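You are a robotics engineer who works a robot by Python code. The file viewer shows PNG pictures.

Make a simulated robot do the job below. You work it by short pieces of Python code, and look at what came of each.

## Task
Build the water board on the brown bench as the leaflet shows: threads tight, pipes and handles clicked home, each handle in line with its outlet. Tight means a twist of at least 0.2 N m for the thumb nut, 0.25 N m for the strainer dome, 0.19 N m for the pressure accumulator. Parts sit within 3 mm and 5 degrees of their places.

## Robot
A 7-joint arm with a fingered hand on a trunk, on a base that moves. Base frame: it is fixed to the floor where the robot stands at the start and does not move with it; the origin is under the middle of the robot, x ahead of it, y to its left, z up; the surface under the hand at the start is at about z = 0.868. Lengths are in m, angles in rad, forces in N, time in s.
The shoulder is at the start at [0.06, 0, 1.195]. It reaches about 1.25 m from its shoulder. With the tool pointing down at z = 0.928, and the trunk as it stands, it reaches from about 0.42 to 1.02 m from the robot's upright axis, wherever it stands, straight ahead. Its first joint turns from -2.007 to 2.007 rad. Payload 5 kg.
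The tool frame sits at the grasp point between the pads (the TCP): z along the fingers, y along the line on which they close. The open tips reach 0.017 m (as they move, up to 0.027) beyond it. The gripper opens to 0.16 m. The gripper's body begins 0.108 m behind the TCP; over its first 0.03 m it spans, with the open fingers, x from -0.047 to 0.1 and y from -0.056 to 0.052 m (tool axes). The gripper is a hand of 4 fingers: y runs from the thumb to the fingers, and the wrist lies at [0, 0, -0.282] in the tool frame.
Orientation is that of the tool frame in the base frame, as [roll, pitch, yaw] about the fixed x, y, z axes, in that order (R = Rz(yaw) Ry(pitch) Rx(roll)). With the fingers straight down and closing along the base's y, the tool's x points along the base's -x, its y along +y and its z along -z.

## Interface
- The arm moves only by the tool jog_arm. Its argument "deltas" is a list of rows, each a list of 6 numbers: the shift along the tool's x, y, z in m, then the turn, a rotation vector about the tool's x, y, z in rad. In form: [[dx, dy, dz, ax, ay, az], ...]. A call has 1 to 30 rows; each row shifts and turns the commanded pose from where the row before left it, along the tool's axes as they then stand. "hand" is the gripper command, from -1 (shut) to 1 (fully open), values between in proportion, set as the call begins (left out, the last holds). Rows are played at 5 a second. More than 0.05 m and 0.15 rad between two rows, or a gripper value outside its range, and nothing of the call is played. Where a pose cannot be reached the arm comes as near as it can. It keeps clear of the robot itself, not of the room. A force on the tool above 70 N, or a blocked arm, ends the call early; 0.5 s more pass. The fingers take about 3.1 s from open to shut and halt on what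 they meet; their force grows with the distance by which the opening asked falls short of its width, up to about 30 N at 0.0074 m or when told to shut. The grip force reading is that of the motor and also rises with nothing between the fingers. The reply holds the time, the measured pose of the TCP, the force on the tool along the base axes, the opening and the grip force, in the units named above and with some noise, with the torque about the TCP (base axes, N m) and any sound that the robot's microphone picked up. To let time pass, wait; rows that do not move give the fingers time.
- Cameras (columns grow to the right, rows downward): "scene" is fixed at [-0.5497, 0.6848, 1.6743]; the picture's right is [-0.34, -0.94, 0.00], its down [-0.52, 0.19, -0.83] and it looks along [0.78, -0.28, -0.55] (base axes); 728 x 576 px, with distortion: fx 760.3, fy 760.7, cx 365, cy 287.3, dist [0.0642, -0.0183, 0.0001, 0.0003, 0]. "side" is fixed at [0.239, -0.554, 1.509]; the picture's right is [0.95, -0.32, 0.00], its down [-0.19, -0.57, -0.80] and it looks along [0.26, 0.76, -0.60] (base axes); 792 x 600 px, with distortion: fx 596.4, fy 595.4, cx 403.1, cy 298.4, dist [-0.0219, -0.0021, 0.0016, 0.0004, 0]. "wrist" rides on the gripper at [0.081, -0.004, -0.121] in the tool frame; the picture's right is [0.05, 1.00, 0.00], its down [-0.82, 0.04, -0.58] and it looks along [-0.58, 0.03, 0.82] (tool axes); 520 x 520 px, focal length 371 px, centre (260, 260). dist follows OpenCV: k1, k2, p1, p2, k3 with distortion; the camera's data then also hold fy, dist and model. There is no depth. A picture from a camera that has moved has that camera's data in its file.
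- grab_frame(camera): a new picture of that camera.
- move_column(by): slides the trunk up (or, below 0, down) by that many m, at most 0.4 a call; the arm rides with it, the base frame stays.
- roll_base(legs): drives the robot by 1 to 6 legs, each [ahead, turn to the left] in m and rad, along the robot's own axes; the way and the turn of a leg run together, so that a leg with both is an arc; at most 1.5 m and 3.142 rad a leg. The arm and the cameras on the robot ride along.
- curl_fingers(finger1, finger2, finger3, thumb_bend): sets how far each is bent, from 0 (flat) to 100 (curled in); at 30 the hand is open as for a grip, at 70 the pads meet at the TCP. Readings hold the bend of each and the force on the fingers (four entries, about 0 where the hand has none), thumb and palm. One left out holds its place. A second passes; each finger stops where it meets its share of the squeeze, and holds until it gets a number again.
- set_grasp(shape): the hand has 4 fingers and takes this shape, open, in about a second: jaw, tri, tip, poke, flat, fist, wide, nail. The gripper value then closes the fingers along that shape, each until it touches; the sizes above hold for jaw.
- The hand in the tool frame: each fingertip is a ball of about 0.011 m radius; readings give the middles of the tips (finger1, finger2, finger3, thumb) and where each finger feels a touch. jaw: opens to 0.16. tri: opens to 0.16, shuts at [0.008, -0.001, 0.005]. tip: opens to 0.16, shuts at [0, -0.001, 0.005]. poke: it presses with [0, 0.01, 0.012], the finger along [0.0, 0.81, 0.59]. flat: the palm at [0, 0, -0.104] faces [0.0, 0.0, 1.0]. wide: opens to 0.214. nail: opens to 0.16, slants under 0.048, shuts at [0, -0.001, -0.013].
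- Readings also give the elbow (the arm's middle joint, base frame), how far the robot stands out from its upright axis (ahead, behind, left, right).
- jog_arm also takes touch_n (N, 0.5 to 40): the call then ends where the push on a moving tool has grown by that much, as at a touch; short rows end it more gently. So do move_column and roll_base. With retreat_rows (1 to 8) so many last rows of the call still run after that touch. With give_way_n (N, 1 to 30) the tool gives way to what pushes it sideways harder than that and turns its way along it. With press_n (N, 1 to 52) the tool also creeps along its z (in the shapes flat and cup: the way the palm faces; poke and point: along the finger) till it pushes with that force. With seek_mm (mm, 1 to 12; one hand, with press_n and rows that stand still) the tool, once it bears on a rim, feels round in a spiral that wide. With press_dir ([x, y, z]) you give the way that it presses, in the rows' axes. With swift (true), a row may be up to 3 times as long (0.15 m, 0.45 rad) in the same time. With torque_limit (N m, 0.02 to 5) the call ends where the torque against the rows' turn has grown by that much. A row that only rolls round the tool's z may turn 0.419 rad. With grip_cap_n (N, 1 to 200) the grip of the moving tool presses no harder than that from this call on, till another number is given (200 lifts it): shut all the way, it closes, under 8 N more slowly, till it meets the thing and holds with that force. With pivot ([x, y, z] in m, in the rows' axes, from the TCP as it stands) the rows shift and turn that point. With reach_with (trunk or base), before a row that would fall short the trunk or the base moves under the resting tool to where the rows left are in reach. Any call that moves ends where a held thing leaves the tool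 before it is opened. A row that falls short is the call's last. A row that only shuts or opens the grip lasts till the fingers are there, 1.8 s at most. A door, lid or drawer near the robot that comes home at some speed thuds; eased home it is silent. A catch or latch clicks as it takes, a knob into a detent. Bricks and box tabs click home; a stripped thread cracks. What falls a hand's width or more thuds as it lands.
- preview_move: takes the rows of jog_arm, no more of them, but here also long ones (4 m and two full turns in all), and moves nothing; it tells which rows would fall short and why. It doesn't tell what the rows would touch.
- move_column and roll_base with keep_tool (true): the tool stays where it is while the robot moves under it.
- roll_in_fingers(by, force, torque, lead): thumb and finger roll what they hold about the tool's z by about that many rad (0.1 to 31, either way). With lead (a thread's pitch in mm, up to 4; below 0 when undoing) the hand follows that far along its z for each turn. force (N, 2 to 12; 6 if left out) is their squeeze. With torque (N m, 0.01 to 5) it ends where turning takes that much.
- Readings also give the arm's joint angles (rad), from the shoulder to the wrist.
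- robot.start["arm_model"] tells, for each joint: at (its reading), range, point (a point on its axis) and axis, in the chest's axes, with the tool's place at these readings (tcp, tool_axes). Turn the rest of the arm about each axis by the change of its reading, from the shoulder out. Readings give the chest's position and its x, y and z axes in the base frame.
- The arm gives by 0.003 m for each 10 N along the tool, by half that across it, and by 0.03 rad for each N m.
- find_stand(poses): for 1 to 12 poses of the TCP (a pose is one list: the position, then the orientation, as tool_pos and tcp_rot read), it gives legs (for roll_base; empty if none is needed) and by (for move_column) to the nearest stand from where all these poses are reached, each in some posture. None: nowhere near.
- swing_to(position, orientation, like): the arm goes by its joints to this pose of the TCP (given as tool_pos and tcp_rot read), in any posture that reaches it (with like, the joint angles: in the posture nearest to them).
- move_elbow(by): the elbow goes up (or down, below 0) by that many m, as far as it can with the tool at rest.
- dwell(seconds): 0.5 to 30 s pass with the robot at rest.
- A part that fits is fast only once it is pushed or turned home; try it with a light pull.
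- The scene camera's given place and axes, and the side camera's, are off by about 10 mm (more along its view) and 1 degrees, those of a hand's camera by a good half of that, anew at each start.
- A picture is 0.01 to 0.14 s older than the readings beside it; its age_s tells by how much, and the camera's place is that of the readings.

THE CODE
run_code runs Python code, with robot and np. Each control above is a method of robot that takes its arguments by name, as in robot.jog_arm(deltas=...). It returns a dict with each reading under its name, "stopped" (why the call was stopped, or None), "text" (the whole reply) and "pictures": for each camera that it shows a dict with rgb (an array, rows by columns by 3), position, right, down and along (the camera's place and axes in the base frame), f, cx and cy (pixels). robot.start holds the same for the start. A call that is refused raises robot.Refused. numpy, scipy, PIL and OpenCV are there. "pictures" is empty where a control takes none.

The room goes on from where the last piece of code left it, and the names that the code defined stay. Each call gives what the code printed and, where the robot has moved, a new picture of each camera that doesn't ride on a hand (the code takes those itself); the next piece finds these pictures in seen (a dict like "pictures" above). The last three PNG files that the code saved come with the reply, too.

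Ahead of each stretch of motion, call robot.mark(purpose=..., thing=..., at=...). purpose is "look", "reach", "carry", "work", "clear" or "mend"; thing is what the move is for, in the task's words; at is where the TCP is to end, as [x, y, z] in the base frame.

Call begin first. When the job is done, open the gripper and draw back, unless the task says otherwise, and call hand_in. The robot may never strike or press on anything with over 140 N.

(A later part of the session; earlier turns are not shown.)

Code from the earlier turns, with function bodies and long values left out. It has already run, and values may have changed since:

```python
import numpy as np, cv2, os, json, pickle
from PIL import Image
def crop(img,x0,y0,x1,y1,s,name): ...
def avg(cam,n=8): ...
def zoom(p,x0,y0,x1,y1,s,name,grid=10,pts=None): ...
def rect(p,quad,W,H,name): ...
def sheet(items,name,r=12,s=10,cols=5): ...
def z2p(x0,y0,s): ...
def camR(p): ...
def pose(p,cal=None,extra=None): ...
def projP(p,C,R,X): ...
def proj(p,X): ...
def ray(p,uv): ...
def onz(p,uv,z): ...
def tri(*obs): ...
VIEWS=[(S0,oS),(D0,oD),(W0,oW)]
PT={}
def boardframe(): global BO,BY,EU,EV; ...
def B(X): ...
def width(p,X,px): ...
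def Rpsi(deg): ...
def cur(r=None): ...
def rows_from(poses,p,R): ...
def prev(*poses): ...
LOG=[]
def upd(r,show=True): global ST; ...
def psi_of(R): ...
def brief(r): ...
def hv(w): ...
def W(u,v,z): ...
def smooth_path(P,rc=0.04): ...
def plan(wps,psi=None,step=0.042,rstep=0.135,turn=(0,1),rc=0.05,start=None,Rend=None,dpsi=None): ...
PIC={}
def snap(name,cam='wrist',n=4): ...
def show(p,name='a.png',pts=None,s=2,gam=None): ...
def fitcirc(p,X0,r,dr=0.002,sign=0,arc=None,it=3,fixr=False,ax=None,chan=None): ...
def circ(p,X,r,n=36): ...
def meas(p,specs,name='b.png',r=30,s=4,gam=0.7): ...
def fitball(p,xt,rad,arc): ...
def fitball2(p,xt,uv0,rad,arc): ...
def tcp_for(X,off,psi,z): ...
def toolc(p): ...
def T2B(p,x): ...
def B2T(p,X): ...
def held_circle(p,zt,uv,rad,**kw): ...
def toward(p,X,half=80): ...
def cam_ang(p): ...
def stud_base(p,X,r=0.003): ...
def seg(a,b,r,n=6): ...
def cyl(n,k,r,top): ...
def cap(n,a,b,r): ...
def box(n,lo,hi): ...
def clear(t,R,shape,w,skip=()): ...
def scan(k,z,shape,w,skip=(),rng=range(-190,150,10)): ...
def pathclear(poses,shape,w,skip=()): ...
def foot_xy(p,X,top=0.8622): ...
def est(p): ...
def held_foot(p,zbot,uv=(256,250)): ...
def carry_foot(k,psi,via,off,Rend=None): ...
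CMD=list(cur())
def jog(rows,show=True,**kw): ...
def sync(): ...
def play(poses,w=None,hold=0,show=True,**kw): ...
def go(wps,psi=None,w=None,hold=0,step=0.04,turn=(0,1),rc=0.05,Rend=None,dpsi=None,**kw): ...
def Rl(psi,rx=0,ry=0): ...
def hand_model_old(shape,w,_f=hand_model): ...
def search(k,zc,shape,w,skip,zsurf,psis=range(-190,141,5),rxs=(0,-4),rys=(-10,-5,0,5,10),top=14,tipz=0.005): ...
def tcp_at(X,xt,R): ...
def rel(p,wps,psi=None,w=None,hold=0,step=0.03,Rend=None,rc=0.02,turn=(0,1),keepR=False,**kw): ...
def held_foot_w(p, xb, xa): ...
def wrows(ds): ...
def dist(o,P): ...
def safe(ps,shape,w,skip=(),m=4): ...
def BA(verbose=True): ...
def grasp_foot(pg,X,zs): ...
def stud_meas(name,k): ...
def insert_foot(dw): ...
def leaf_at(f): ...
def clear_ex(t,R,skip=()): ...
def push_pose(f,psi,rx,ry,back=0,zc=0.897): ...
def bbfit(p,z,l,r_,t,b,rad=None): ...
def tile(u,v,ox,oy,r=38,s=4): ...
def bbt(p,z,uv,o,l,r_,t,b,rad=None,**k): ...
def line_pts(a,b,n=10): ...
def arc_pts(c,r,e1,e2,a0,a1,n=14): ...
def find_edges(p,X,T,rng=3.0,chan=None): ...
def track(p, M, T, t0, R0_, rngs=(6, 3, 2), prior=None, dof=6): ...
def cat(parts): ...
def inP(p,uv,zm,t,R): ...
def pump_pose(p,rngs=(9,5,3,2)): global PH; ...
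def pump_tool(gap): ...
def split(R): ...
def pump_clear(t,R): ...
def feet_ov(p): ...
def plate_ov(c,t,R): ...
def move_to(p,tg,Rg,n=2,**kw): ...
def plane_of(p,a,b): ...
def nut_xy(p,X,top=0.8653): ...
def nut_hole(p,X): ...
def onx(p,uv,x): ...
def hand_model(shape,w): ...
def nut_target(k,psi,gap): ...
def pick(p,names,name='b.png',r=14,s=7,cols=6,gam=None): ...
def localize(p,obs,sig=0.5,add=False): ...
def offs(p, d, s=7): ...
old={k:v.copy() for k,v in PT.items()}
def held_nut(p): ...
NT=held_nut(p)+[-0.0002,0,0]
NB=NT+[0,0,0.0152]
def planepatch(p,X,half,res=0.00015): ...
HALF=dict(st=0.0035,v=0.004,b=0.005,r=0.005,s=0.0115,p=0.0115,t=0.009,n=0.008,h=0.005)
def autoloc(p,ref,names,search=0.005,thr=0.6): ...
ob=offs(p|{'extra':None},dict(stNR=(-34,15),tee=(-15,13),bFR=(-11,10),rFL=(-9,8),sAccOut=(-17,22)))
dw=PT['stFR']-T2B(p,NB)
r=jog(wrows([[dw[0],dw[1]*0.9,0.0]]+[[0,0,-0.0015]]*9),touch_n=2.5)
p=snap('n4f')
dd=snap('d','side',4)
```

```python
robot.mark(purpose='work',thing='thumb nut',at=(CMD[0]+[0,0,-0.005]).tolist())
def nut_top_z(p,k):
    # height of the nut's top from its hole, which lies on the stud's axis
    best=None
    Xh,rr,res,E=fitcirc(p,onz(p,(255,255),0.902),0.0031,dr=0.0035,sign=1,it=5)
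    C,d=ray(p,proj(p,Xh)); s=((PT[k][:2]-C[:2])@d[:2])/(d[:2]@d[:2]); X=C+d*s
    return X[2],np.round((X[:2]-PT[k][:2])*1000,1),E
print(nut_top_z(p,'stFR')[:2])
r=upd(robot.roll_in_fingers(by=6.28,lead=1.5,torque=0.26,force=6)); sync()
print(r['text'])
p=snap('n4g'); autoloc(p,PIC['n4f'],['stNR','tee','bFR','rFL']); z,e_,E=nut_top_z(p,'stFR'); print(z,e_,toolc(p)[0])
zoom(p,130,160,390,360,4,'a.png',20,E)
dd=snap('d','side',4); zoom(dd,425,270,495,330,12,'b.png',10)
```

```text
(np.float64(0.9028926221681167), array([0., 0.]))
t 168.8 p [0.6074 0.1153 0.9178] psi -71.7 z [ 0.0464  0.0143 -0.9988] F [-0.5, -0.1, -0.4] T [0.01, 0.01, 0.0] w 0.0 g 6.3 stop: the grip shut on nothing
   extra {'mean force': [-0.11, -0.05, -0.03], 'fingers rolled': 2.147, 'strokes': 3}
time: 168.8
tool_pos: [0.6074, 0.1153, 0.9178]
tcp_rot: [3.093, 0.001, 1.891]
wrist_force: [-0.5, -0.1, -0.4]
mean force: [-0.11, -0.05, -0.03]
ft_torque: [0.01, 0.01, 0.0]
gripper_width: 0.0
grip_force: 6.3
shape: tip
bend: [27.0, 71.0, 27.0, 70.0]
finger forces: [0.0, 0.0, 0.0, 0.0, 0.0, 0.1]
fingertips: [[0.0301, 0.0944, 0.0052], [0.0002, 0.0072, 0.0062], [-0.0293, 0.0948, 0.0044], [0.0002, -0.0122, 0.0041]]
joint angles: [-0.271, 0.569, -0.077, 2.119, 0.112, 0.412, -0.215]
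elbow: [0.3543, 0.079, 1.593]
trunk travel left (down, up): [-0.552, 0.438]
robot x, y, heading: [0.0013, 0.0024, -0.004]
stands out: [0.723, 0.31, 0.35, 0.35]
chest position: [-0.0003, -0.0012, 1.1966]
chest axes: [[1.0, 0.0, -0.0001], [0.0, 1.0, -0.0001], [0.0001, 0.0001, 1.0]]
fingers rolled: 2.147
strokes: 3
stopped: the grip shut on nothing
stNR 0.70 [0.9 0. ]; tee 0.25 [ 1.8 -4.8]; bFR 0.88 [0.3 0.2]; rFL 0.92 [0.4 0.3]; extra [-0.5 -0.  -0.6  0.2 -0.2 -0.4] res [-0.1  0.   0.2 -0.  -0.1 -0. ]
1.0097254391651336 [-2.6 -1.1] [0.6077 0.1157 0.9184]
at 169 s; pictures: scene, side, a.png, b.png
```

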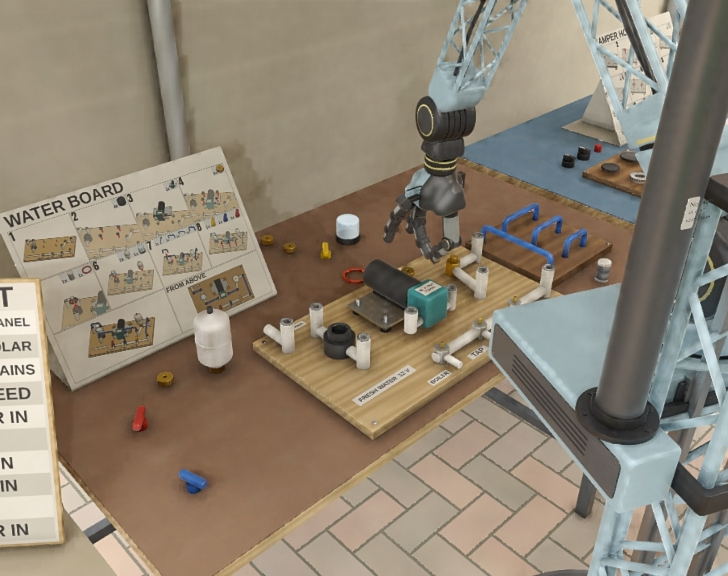

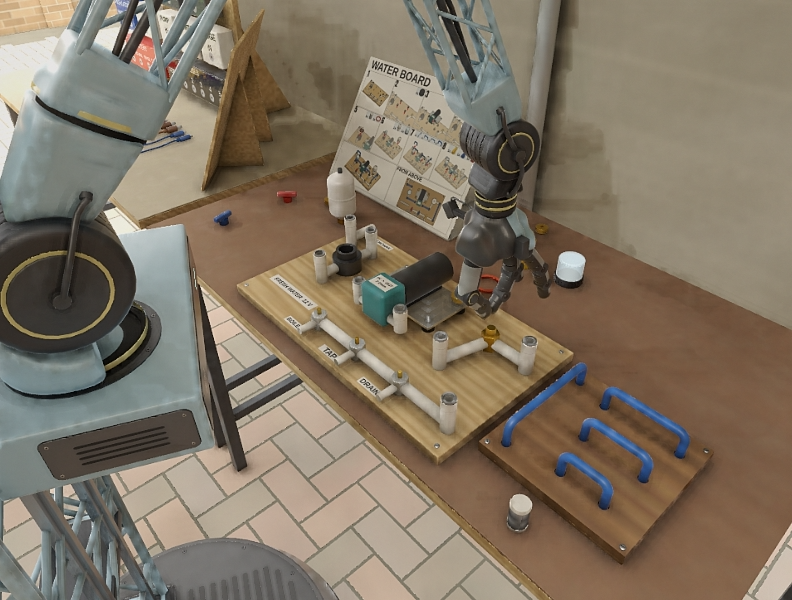

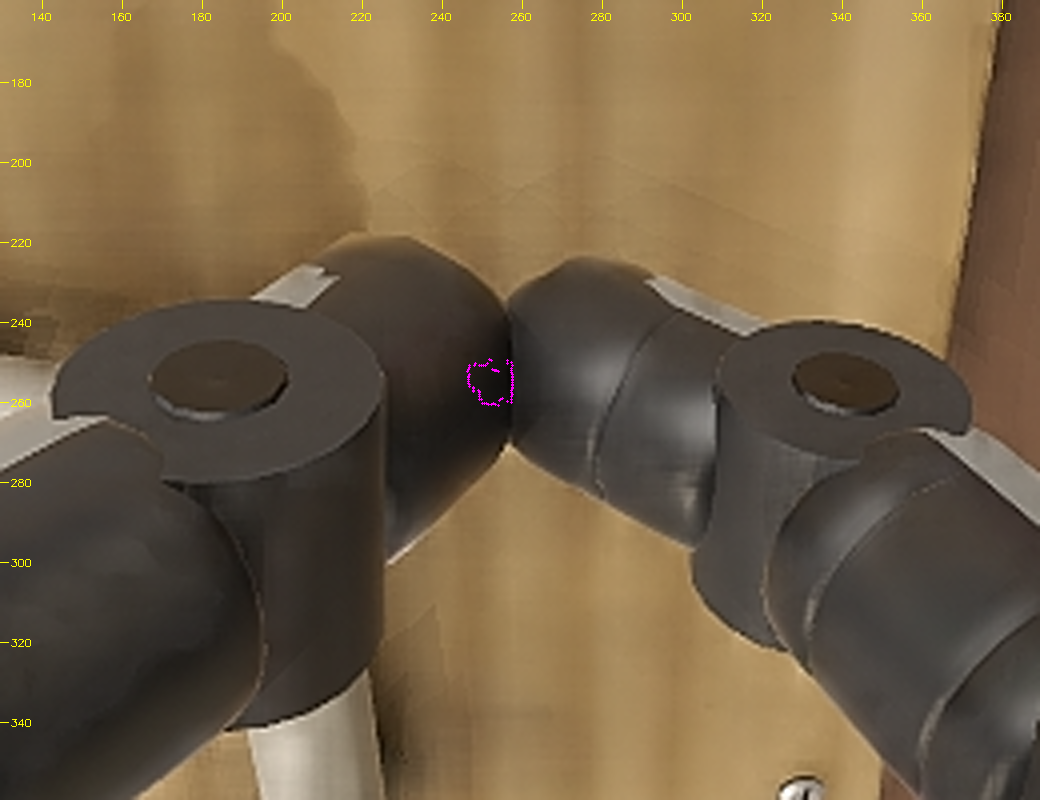

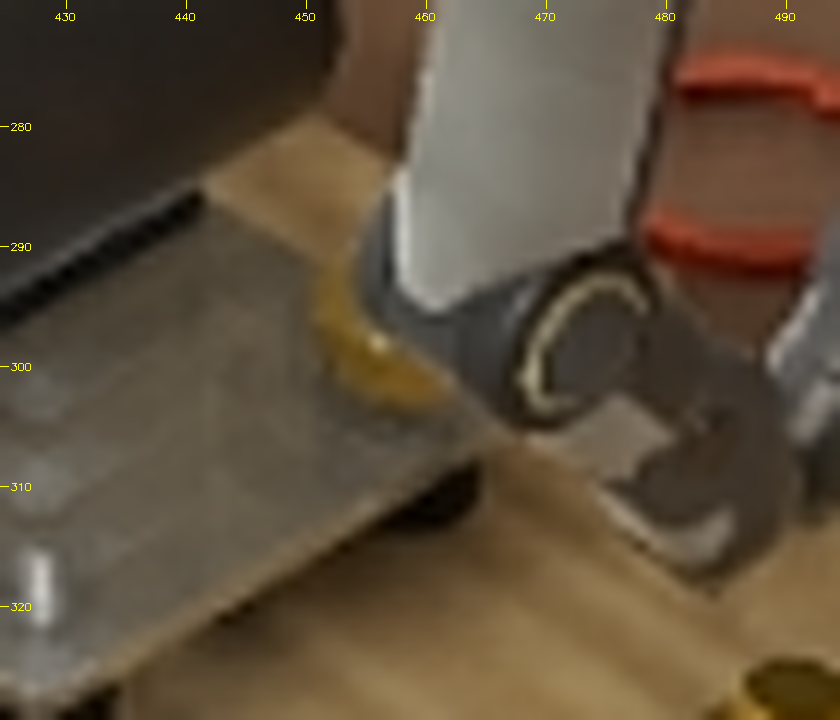

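```python
show(p,gam=0.8)
ss=snap('s','scene',4); zoom(ss,330,200,500,345,7,'b.png',10)
zoom(dd,380,230,560,380,6,'c.png',10)
for L in LOG[-3:]: print(L['time'],L['joint angles'],L['chest position'])
```

```text
112.3 [-0.545, 0.592, -0.258, 2.101, 0.314, 0.487, -0.389] [-0.0011, -0.0006, 1.1968]
114.4 [-0.536, 0.606, -0.25, 2.103, 0.321, 0.469, -0.394] [-0.0014, -0.0007, 1.1968]
168.8 [-0.271, 0.569, -0.077, 2.119, 0.112, 0.412, -0.215] [-0.0003, -0.0012, 1.1966]
at 169 s; pictures: a.png, b.png, c.png
```

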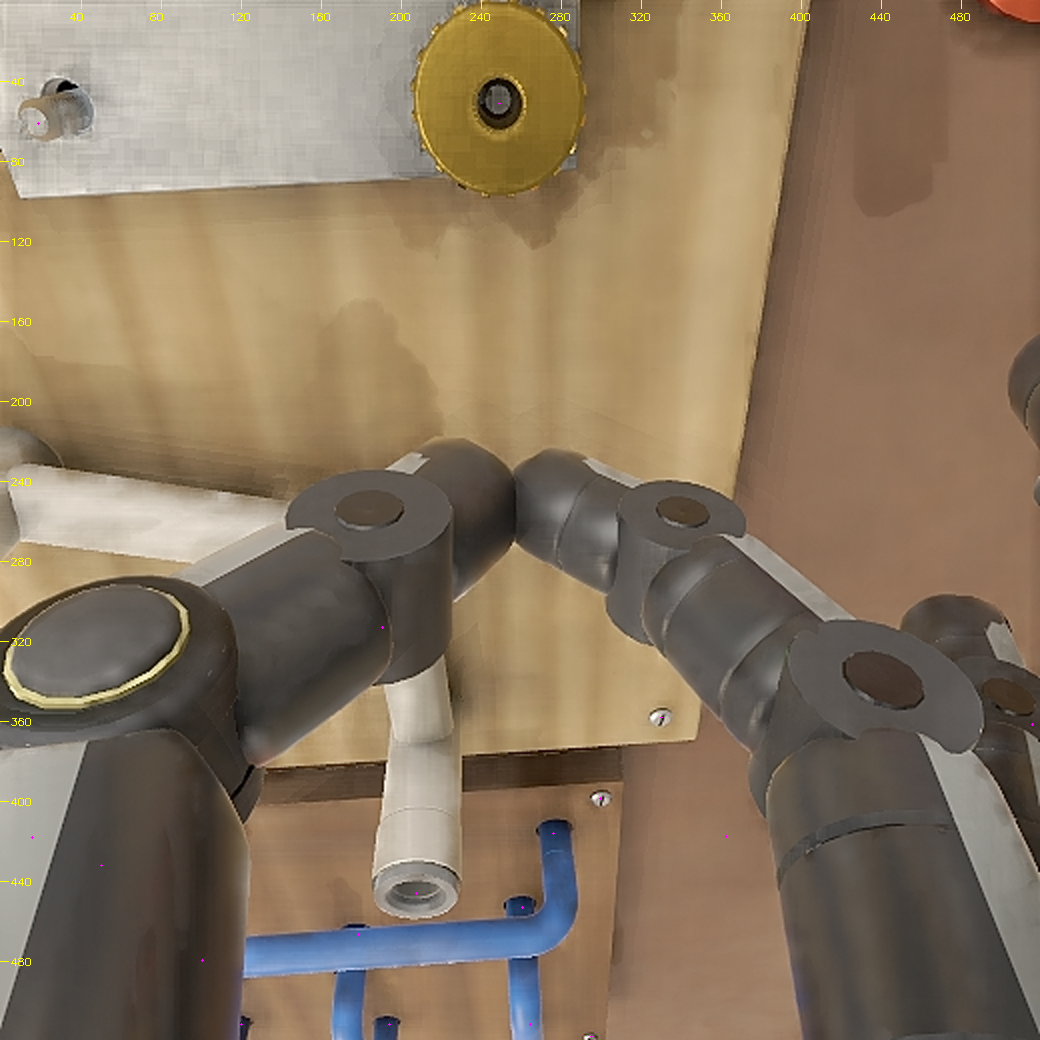

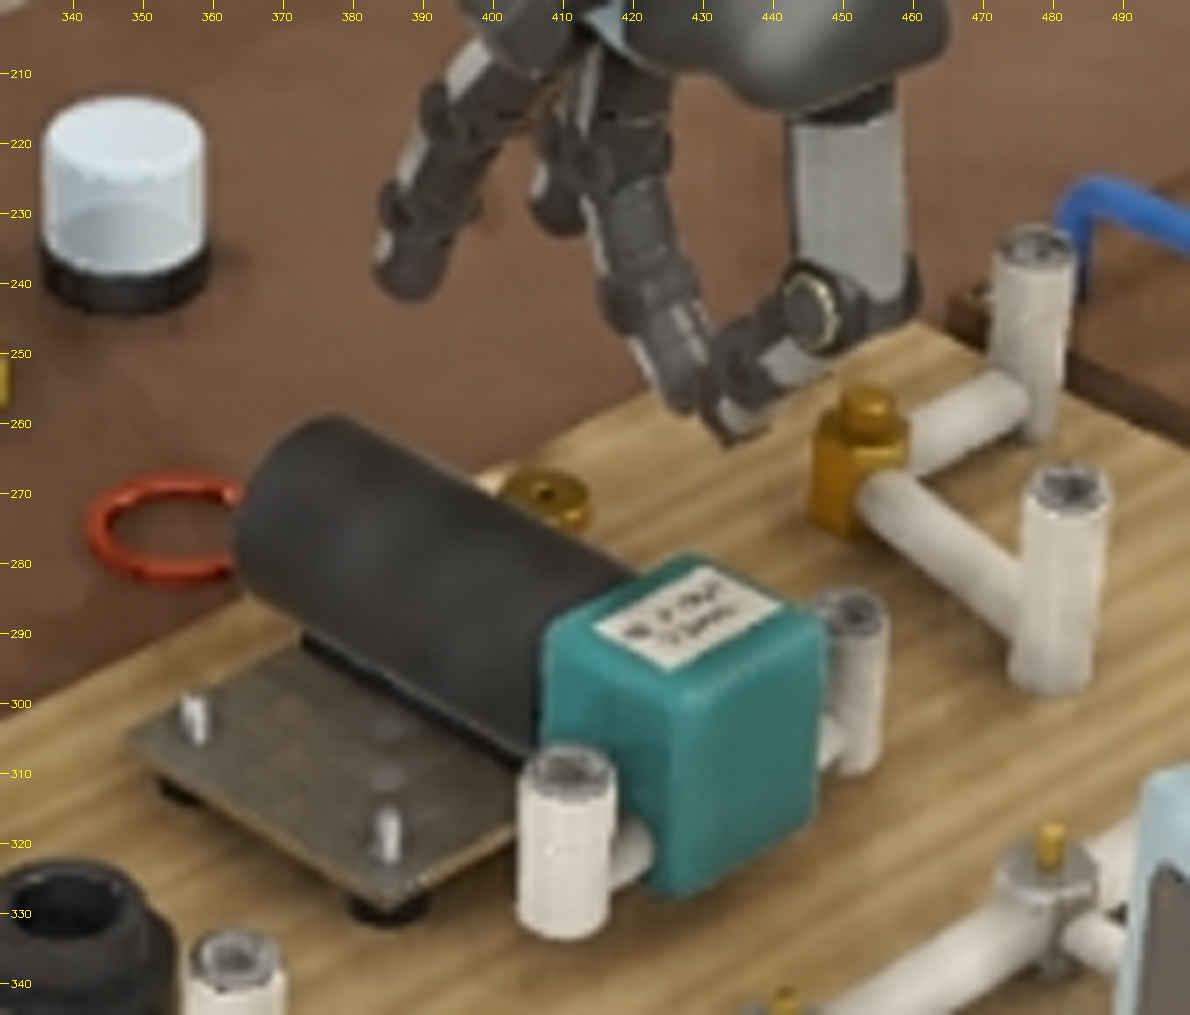

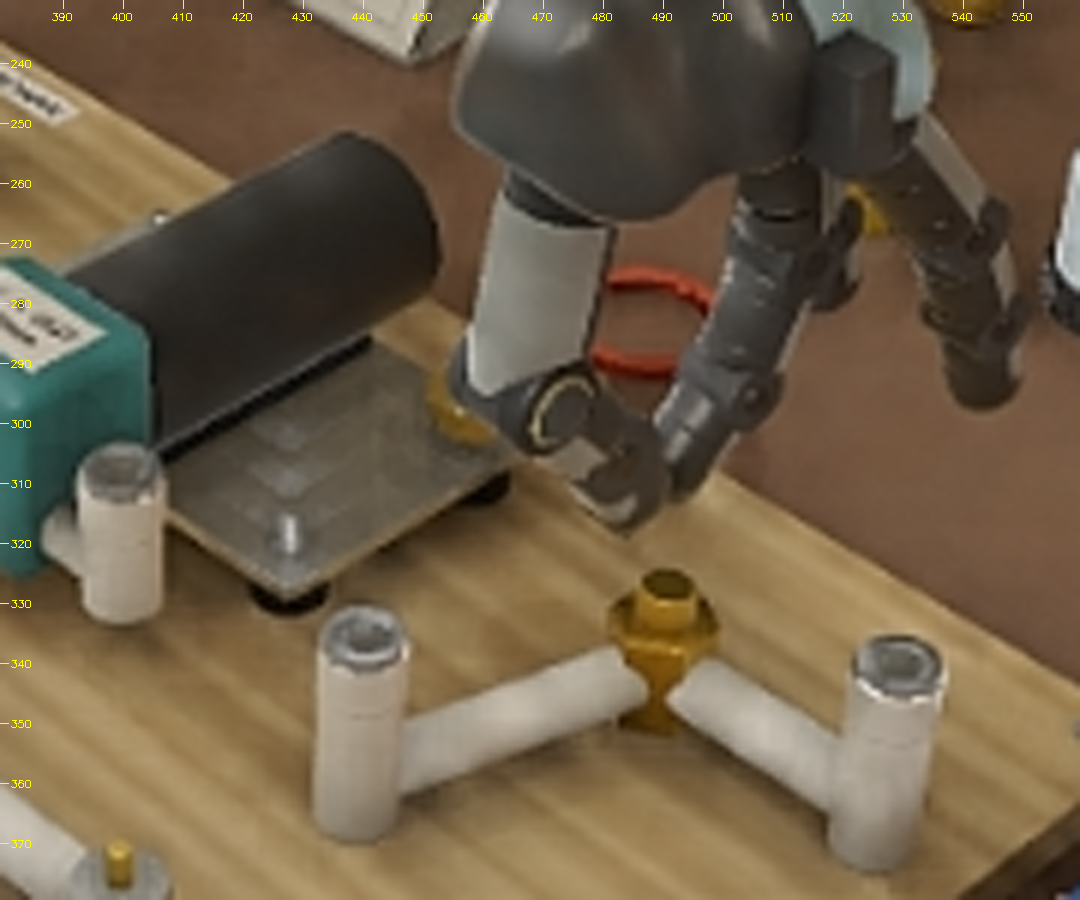

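```python
def top_from(c,uv,k):
    C,d=ray(c,uv); s=((PT[k][:2]-C[:2])@d[:2])/(d[:2]@d[:2]); X=C+d*s; return X[2],np.round((X[:2]-PT[k][:2])*1000,1)
print(top_from(ss,z2p(330,200,7)(546,494),'stFR'))
print(fitcirc(p,onz(p,(249,51),0.9028),0.013,dr=0.002,chan=(-0.5,-1,1.2))[:3],PT['stFR'])
g=tcp_for(PT['stFR'],(0,-0.0015),-65,0.9055)
ps=plan([g+[0,0,0.012]+EU*0.025,g+[0,0,0.009],g],psi=-65,start=tuple(CMD),step=0.012,rc=0.015)
safe(ps,'tip+',0.042,skip=('stFR','plate'))
robot.mark(purpose='mend',thing='thumb nut',at=g.tolist())
r=play(ps,w=0.042,hold=1)
p=snap('n4h'); autoloc(p,PIC['n4f'],['stNR','tee','bFR','rFL']); print(B2T(p,PT['stFR']),toolc(p)[0]); z,e_,E=nut_top_z(p,'stFR'); print(z,e_)
zoom(p,130,160,390,360,4,'a.png',20,E)
```

```text
(np.float64(0.903193222966721), array([-0.3, -0.6]))
(array([0.5809, 0.1769, 0.9028]), np.float64(0.012719349833543833), 7.316850672441956e-05) [0.5813 0.1765 0.8958]
clearance (10.2, 'tee')
t 171.0 p [0.5816 0.1769 0.9062] psi -64.9 z [ 0.0014 -0.0016 -1.    ] F [0.1, 0.8, -0.1] T [-0.01, 0.01, -0.02] w 0.042 g 0.0 stop: None
   extra {"joints allow a turn about the tool's z of": [4.189, -3.84]}
   meas-cmd [-1.  -0.3  0.7] [-0.0006 -0.002  -0.0019]
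   err mm [-1.  -0.3  0.7] rows 8
stNR 0.92 [0.6 0.7]; tee 0.96 [0.6 0.9]; bFR 0.90 [0.4 1.3]; rFL 0.81 [0.6 1. ]; extra [-0.7  0.3  0.1 -0.4 -0.8  0.6] res [ 0.   0.  -0.  -0.1 -0.1  0.2 -0.  -0.1]
[ 0.0002 -0.002   0.0099] [0.5831 0.1772 0.9057]
0.9025744459153041 [0.1 0. ]
at 171 s; pictures: scene, side, a.png
```

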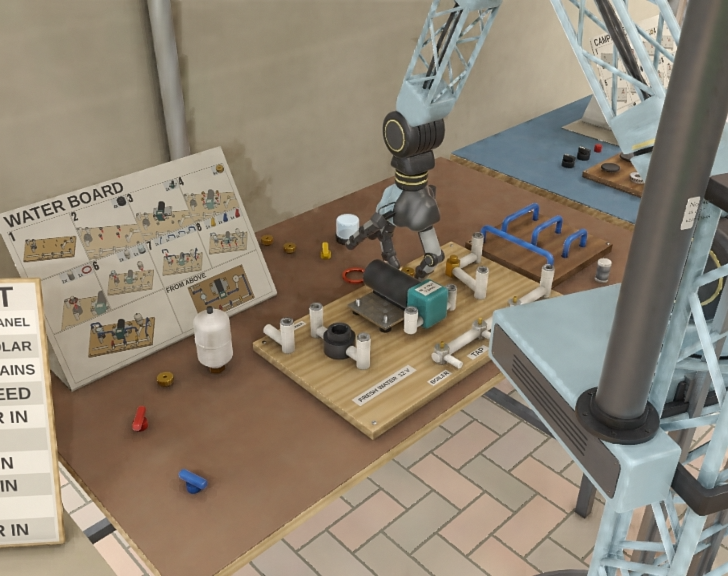

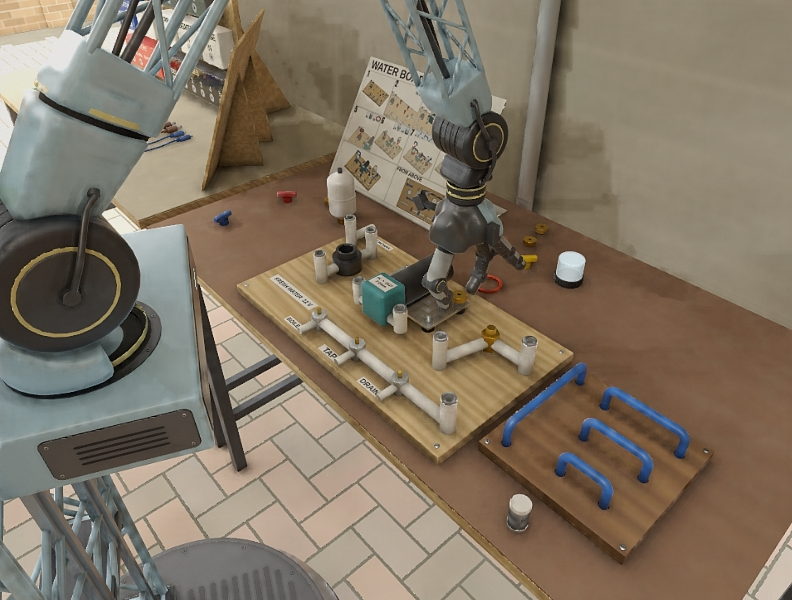

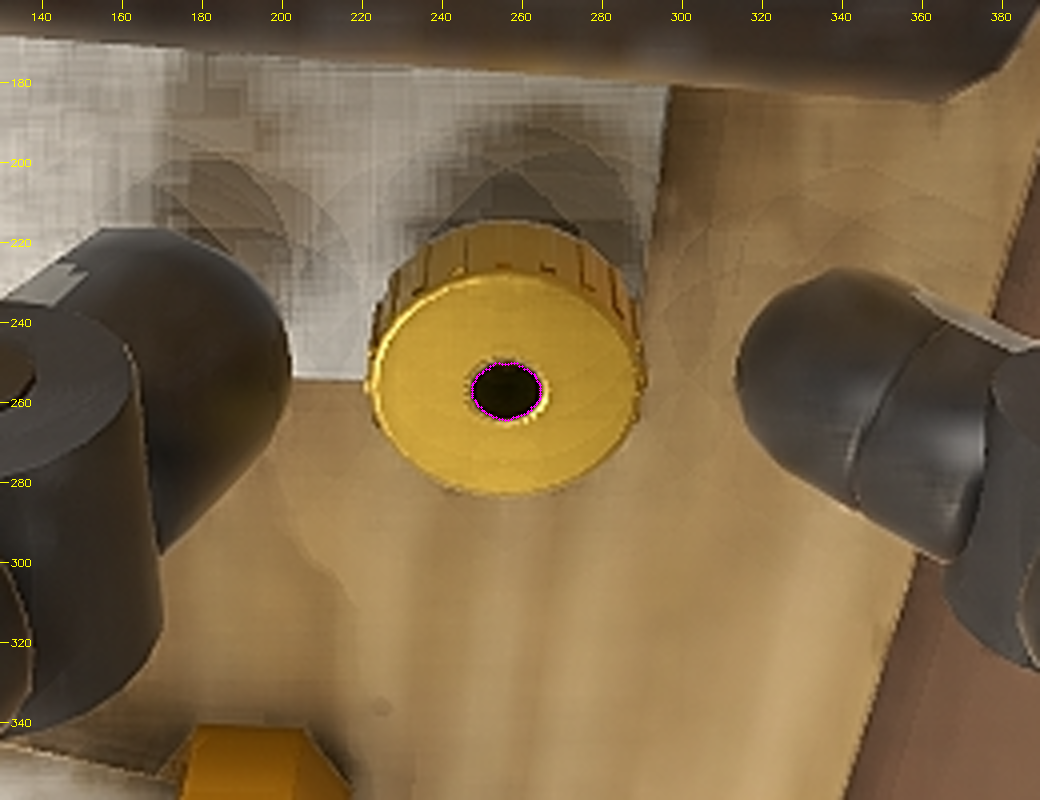

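```python
robot.mark(purpose='work',thing='thumb nut',at=(CMD[0]+[0,0,-0.0015]).tolist())
r=jog([[0,0,0.0014,0,0,0]],hand=hv(0.033))
p0=snap('n4i'); autoloc(p0,PIC['n4h'],['stNR','tee','bFR','rFL']); print(B2T(p0,PT['stFR']),toolc(p0)[0],nut_top_z(p0,'stFR')[:2])
r=upd(robot.roll_in_fingers(by=6.28,force=6))
print(r['text'])
p=snap('n4j'); autoloc(p,PIC['n4h'],['stNR','tee','bFR','rFL']); z,e_,E=nut_top_z(p,'stFR'); print(z,e_,toolc(p)[0])
Image.fromarray(np.hstack([zoom(p0,180,180,340,320,4,None,20),zoom(p,180,180,340,320,4,None,20,E)])).save('a.png')
```

```text
t 171.6 p [0.5821 0.1782 0.9052] psi -64.9 z [ 0.0023 -0.0011 -1.    ] F [0.4, -0.1, -0.9] T [0.01, -0.01, 0.03] w 0.0362 g 4.6 stop: None
   extra {"joints allow a turn about the tool's z of": [4.189, -3.84]}
   meas-cmd [-0.3  1.1  0.9] [-0.0014 -0.0015 -0.0014]
stNR 0.90 [-0.7 -1. ]; tee 0.93 [-0.3 -1.5]; bFR 0.91 [ 0.4 -1.6]; rFL 0.89 [ 0.4 -1.8]; extra [ 0.7 -0.4  0.5  0.5 -0.   0.5] res [ 0.1 -0.1  0.1  0.1 -0.1 -0.1 -0.1 -0. ]
[ 0.0002 -0.0021  0.0084] [0.5833 0.1773 0.9042] (np.float64(0.9026866960220336), array([-0.1, -0.1]))
t 231.2 p [0.5812 0.1761 0.9183] psi -82.3 z [-0.0147  0.0071 -0.9999] F [1.3, -0.5, 1.4] T [0.04, -0.03, 0.0] w 0.0059 g 6.5 stop: the grip shut on nothing
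   extra {'mean force': [0.22, -0.16, 1.37], 'touch': [None, [0.0039, 0.0128, 0.0166], None, [-0.0031, -0.0108, 0.0168]], 'fingers rolled': 5.184, 'strokes': 7}
time: 231.2
tool_pos: [0.5812, 0.1761, 0.9183]
tcp_rot: [-3.128, -0.009, 1.705]
wrist_force: [1.3, -0.5, 1.4]
mean force: [0.22, -0.16, 1.37]
ft_torque: [0.04, -0.03, 0.0]
gripper_width: 0.0059
grip_force: 6.5
shape: tip
bend: [25.0, 68.0, 26.0, 71.0]
finger forces: [0.0, 3.8, 0.1, 0.0, 3.4, 0.0]
fingertips: [[0.0304, 0.0968, 0.004], [-0.0003, 0.0144, 0.0052], [-0.0305, 0.0965, 0.0034], [-0.0003, -0.0095, 0.0034]]
touch: [-, [0.0039, 0.0128, 0.0166], -, [-0.0031, -0.0108, 0.0168]]
joint angles: [-0.368, 0.576, -0.058, 2.101, 0.093, 0.478, 0.101]
elbow: [0.3473, 0.1094, 1.5937]
trunk travel left (down, up): [-0.552, 0.438]
robot x, y, heading: [0.0013, 0.0024, -0.004]
stands out: [0.695, 0.31, 0.35, 0.35]
chest position: [-0.0003, -0.0012, 1.1966]
chest axes: [[1.0, 0.0, -0.0001], [0.0, 1.0, -0.0001], [0.0001, 0.0001, 1.0]]
fingers rolled: 5.184
strokes: 7
stopped: the grip shut on nothing
stNR 0.83 [ 0.7 -0.7]; tee 0.85 [ 0.6 -0.4]; bFR 0.88 [ 0.4 -0.7]; rFL 0.85 [ 0.6 -0.4]; extra [-0.4 -0.6 -0.7  0.3 -0.3  0.1] res [-0.1 -0.1 -0.   0.1  0.2 -0.1 -0.1  0.1]
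0.9173344277548512 [-3.8 -0.5] [0.5816 0.1755 0.9177]
at 231 s; pictures: scene, side, a.png
```

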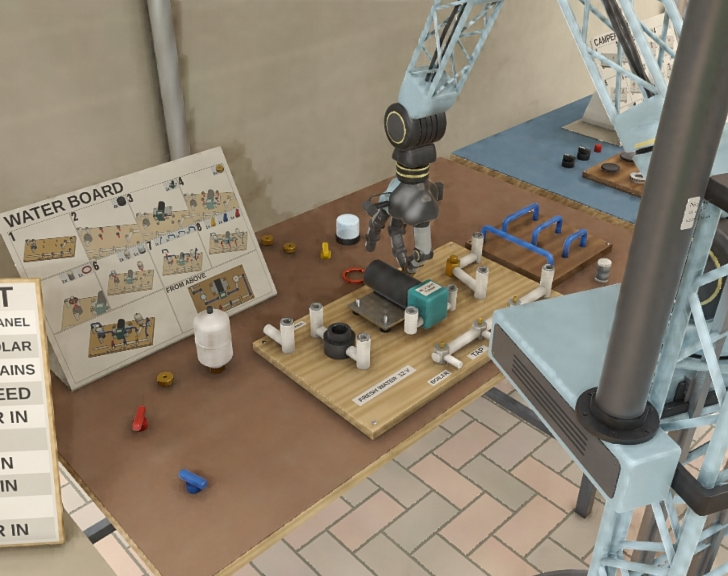

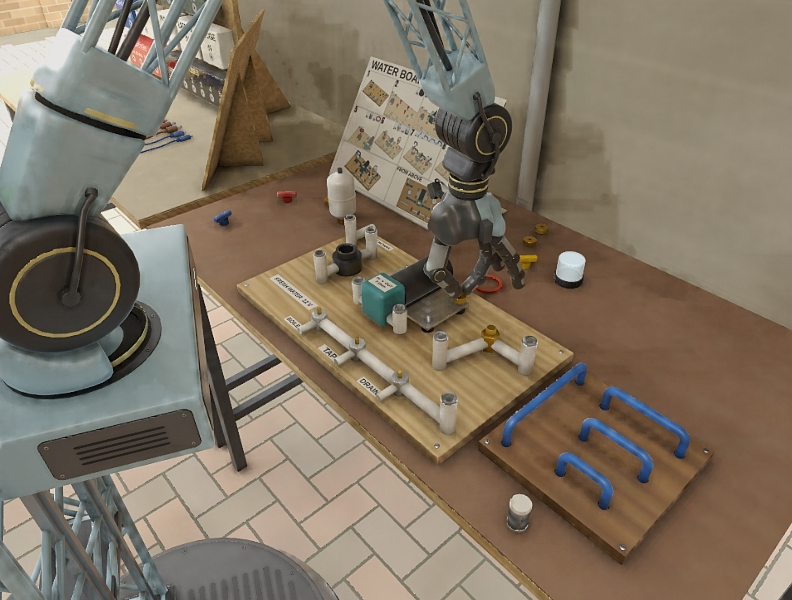

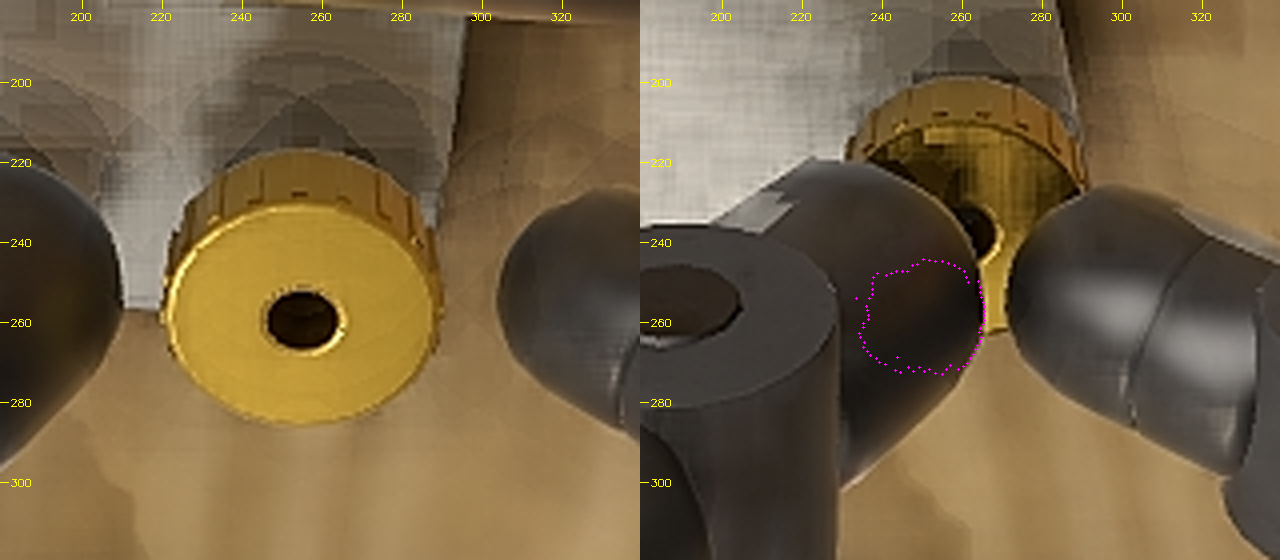

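```python
sync()
robot.mark(purpose='mend',thing='thumb nut',at=tcp_for(PT['stFR'],(0,-0.001),-70,0.9042).tolist())
g=tcp_for(PT['stFR'],(0,-0.001),-70,0.9042)
r=rel(p,[g+[0,0,0.0165]],psi=-70,w=0.036,step=0.002,hold=2)
p=snap('n4k'); autoloc(p,PIC['n4h'],['stNR','tee','bFR','rFL']); print(B2T(p,PT['stFR']),toolc(p)[0],r['gripper_width'])
assert r['gripper_width']>0.032
r=rel(p,[g],psi=-70,step=0.006,touch_n=3)
p=snap('n4l'); autoloc(p,PIC['n4h'],['stNR','tee','bFR','rFL']); print(B2T(p,PT['stFR']),toolc(p)[0],nut_top_z(p,'stFR')[:2],r['fingertips'])
zoom(p,130,160,390,360,4,'a.png',20)
```

```text
t 232.4 p [0.5808 0.1772 0.9211] psi -69.8 z [ 0.0024  0.0009 -1.    ] F [0.4, 0.1, -0.5] T [0.0, 0.0, 0.01] w 0.0365 g 0.0 stop: None
   extra {'mean force': [-0.14, -0.09, -0.32], "joints allow a turn about the tool's z of": [4.014, -4.014]}
   meas-cmd [-1.  -0.2  0.1] [-0.0032 -0.0001 -0.0048]
   err mm [-1.4  0.3  0.4]
stNR 0.90 [0.4 0.7]; tee 0.92 [0.6 0.7]; bFR 0.93 [0.6 0.7]; rFL 0.85 [0.6 1. ]; extra [-0.6  0.4  0.3 -0.3 -0.8  0.3] res [ 0.1  0.1 -0.1 -0.1  0.  -0.1 -0.1  0.1]
[-0.0005 -0.0011  0.0245] [0.5821 0.1774 0.9203] 0.0365
t 233.6 p [0.5815 0.1748 0.9051] psi -69.8 z [ 0.0024  0.0009 -1.    ] F [-0.9, -0.6, -0.1] T [-0.01, 0.02, 0.0] w 0.0361 g 0.1 stop: None
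   extra {"joints allow a turn about the tool's z of": [4.014, -4.014]}
   meas-cmd [-0.1 -2.1  0.5] [-0.003  -0.0001 -0.0058]
   err mm [-0.7 -2.1  0.9]
stNR 0.88 [ 0.  -1.6]; tee 0.94 [ 0.  -1.5]; bFR 0.87 [ 0.3 -1.8]; rFL 0.76 [ 0.4 -1.5]; extra [ 0.5 -1.1 -0.6  0.2  0.   0.5] res [-0.  -0.3  0.2  0.2  0.1 -0.1 -0.3  0.1]
[ 0.0006 -0.0005  0.0082] [0.5819 0.1762 0.904 ] (np.float64(0.9018137109786236), array([-0.3, -0.1])) [[0.0309, 0.1246, -0.0156], [0.0002, 0.0287, 0.0056], [-0.0302, 0.1255, -0.0155], [0.0004, -0.0299, 0.0034]]
at 234 s; pictures: scene, side, a.png
```

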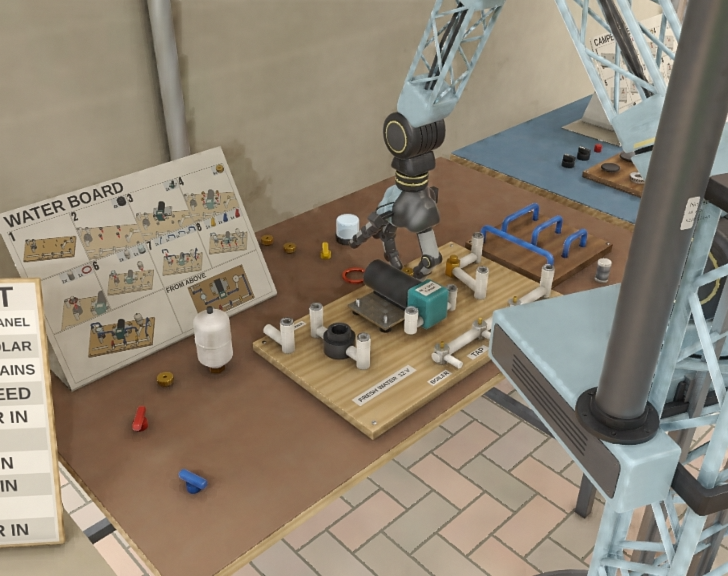

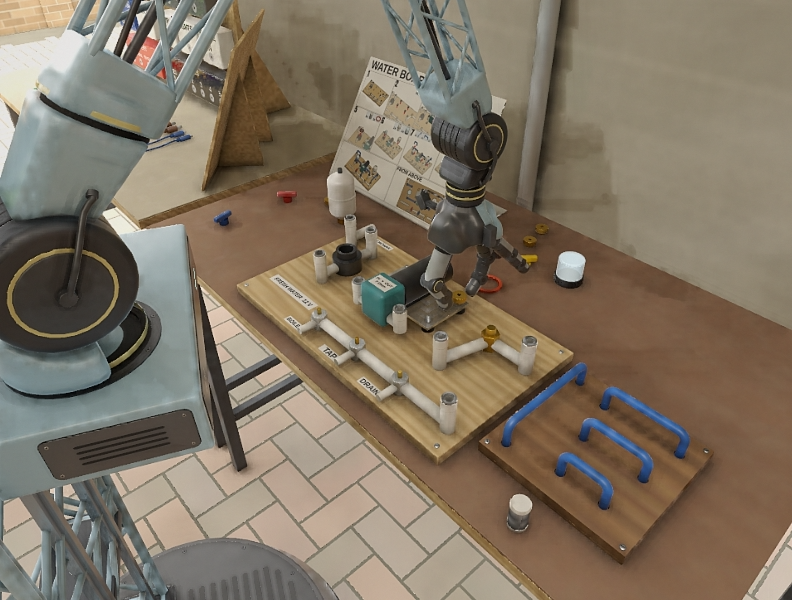

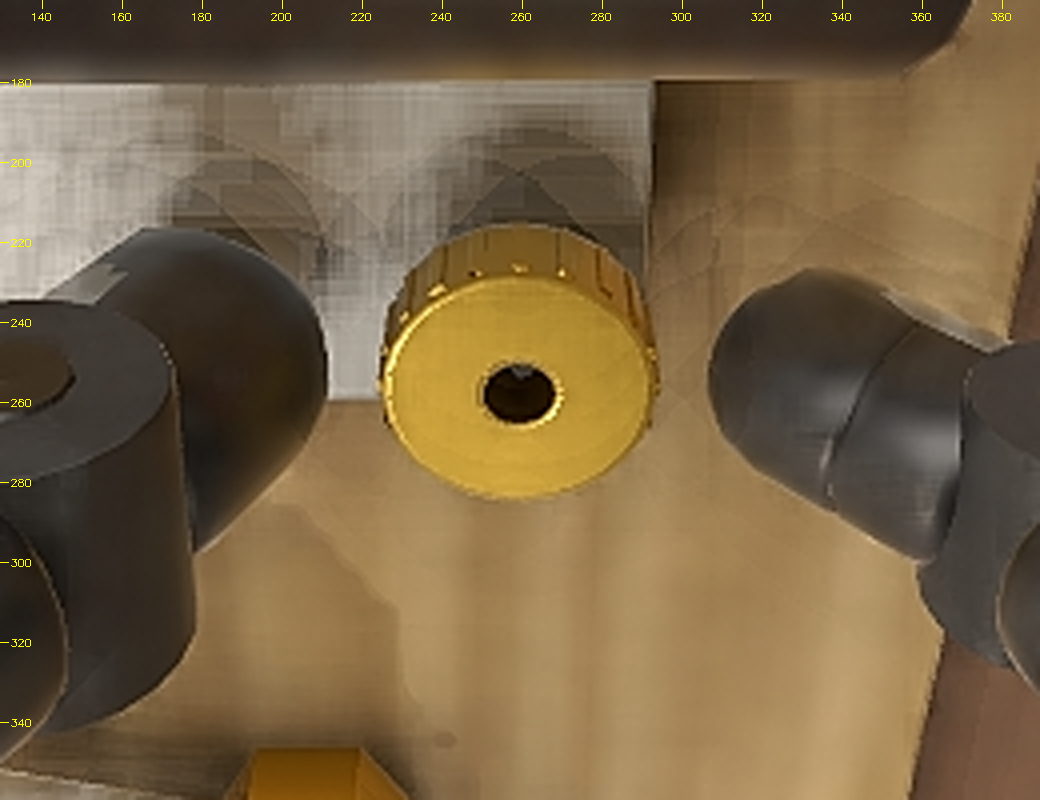

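```python
RN=0.0132
def loop_pts(yf,yt,xa,xb_,dl,n=4):
    # hand positions in the nut's frame: finger strokes from +x to -x, thumb from -x to +x
    Lf=RN+0.011-dl; Lt=RN+0.013-dl
    F=[(x,np.sqrt(Lf**2-x*x)-yf) for x in np.linspace(xb_,xa,n+1)]
    T=[(x,-np.sqrt(Lt**2-x*x)-yt) for x in np.linspace(xa,xb_,n+1)]
    return F,T
HP_=-B2T(p,PT['stFR'])[:2]
def run_pts(pts,**kw):
    global HP_
    rows=[]
    for q in pts: d=np.array(q)-HP_; rows.append([d[0],d[1],0,0,0,0]); HP_=np.array(q)
    for i in range(0,len(rows),30):
        r=jog(rows[i:i+30],**kw)
        if r['stopped']: break
    return r
yf,yt=0.0287,-0.0299
F,T=loop_pts(yf,yt,-0.011,0.011,0.002)
robot.mark(purpose='work',thing='thumb nut',at=CMD[0].tolist())
r=run_pts([(0.010,-0.001),F[0],F[1],F[2]]); print(r['finger forces'],r['fingertips'])
p=snap('n4m'); zoom(p,130,160,390,360,3,'a.png',20)
r=run_pts([F[3],F[4],T[0],T[1],T[2]]); print(r['finger forces'],r['fingertips'])
p=snap('n4n'); zoom(p,130,160,390,360,3,'b.png',20)
```

```text
t 234.8 p [0.5749 0.1742 0.9035] psi -69.8 z [ 0.0024  0.0009 -1.    ] F [0.8, -0.2, 0.9] T [-0.06, 0.03, -0.01] w 0.0369 g 0.2 stop: None
   extra {'touch': [None, None, None, [-0.0006, -0.0334, 0.0188]], "joints allow a turn about the tool's z of": [4.014, -4.014]}
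   meas-cmd [ 0.1 -0.3 -1.2] [-0.0023 -0.0001 -0.0043]
[0.0, 0.4, 0.0, 0.0, 0.7, 0.0] [[0.0309, 0.1246, -0.0156], [0.0002, 0.0287, 0.0056], [-0.0302, 0.1255, -0.0155], [0.0004, -0.0299, 0.0034]]
t 236.3 p [0.5847 0.1795 0.9046] psi -69.8 z [ 0.0031 -0.001  -1.    ] F [-0.5, 0.0, -0.7] T [-0.04, 0.03, -0.02] w 0.0372 g 0.0 stop: None
   extra {"joints allow a turn about the tool's z of": [4.014, -4.014]}
   meas-cmd [-1.6  0.9  0.2] [-0.0017 -0.002  -0.0033]
[0.0, 0.0, 0.0, 0.1, 0.1, 0.0] [[0.0309, 0.1246, -0.0156], [0.0002, 0.0287, 0.0056], [-0.0302, 0.1255, -0.0155], [0.0, -0.0309, 0.0035]]
at 236 s; pictures: scene, side, a.png, b.png
```

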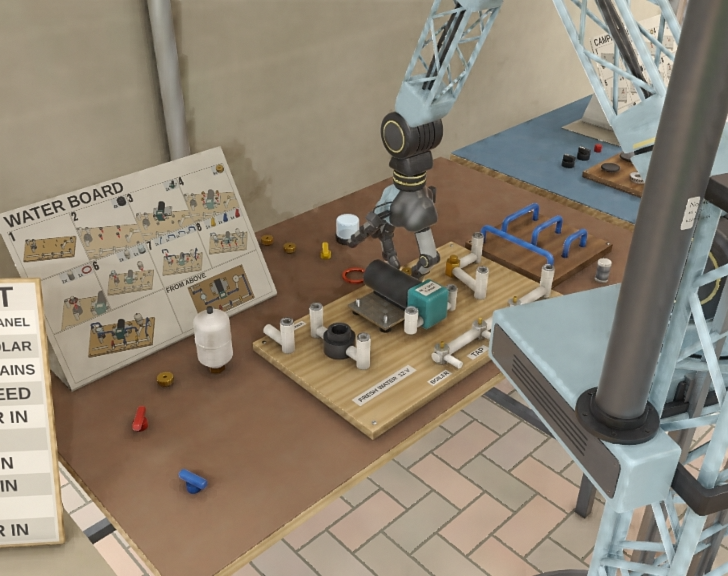

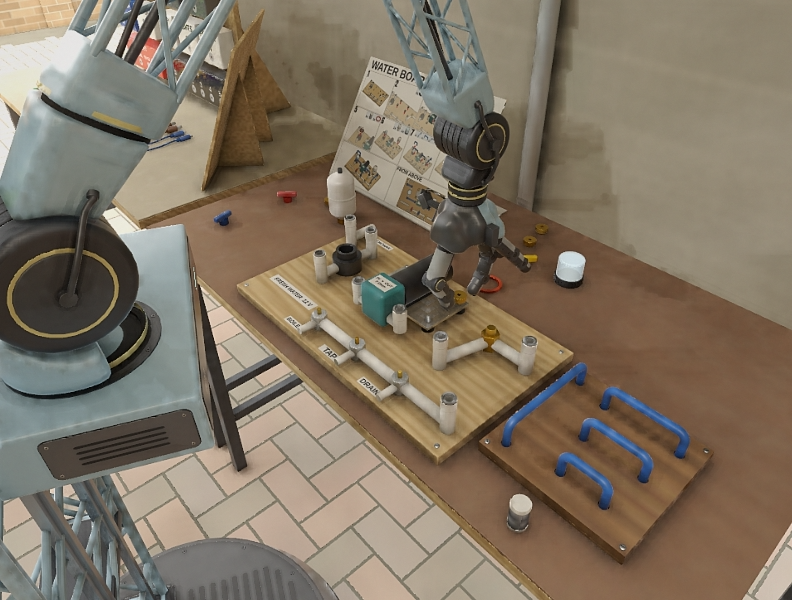

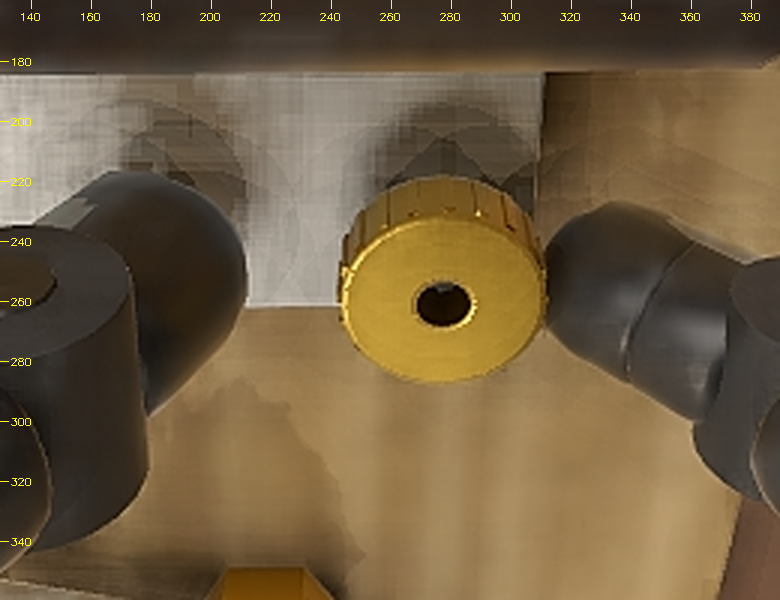

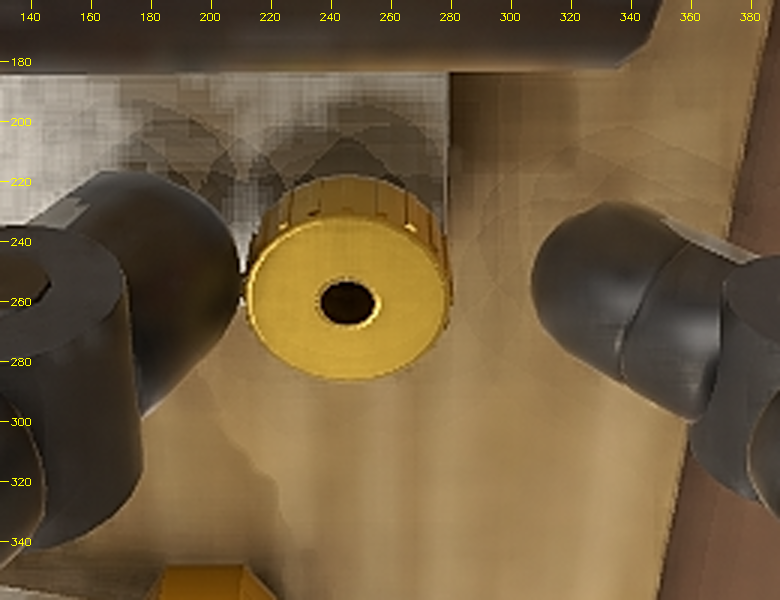

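```python
F,T=loop_pts(yf,yt,-0.011,0.011,0.0045)
def run_pts(pts,dz=0,**kw):
    global HP_
    rows=[]
    for q in pts: d=np.array(q)-HP_; rows.append([d[0],d[1],dz/len(pts),0,0,0]); HP_=np.array(q)
    for i in range(0,len(rows),30):
        r=jog(rows[i:i+30],**kw)
        if r['stopped']: break
    return r
r=run_pts(T[3:]+F[:3],dz=-0.0004); print(r['finger forces'],r['fingertips'])
p=snap('n4m'); zoom(p,130,160,390,360,3,'a.png',20)
r=run_pts(F[3:]+T[:3]); print(r['finger forces'],r['fingertips'])
p=snap('n4n'); zoom(p,130,160,390,360,3,'b.png',20)
```

```text
t 237.8 p [0.5721 0.1725 0.9039] psi -69.8 z [ 0.0024  0.0009 -1.    ] F [2.2, 0.8, 0.3] T [0.01, -0.03, -0.04] w 0.0374 g 0.2 stop: None
   extra {'touch': [None, [0.0021, 0.0223, 0.0068], None, None], "joints allow a turn about the tool's z of": [4.014, -4.014]}
   meas-cmd [-0.  -1.3 -0.9] [-0.0013  0.0005 -0.0024]
[0.0, 1.5, 0.0, 0.0, 0.0, 0.0] [[0.0302, 0.124, -0.0144], [0.0005, 0.0313, 0.0073], [-0.0302, 0.1255, -0.0155], [0.0, -0.0309, 0.0035]]
t 239.3 p [0.5883 0.1813 0.9057] psi -69.8 z [ 0.0031 -0.001  -1.    ] F [-1.2, -1.1, 0.0] T [0.04, -0.02, 0.0] w 0.0358 g 0.1 stop: None
   extra {'touch': [None, None, None, [-0.0011, -0.0216, 0.0041]], "joints allow a turn about the tool's z of": [4.014, -4.014]}
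   meas-cmd [0.  1.9 1.1] [-0.001  -0.0016 -0.0018]
[0.0, 0.0, 0.1, 0.1, 1.6, 0.0] [[0.0302, 0.124, -0.0144], [-0.0002, 0.0281, 0.0068], [-0.0302, 0.1255, -0.0155], [-0.0007, -0.0322, 0.0036]]
at 239 s; pictures: scene, side, a.png, b.png
```

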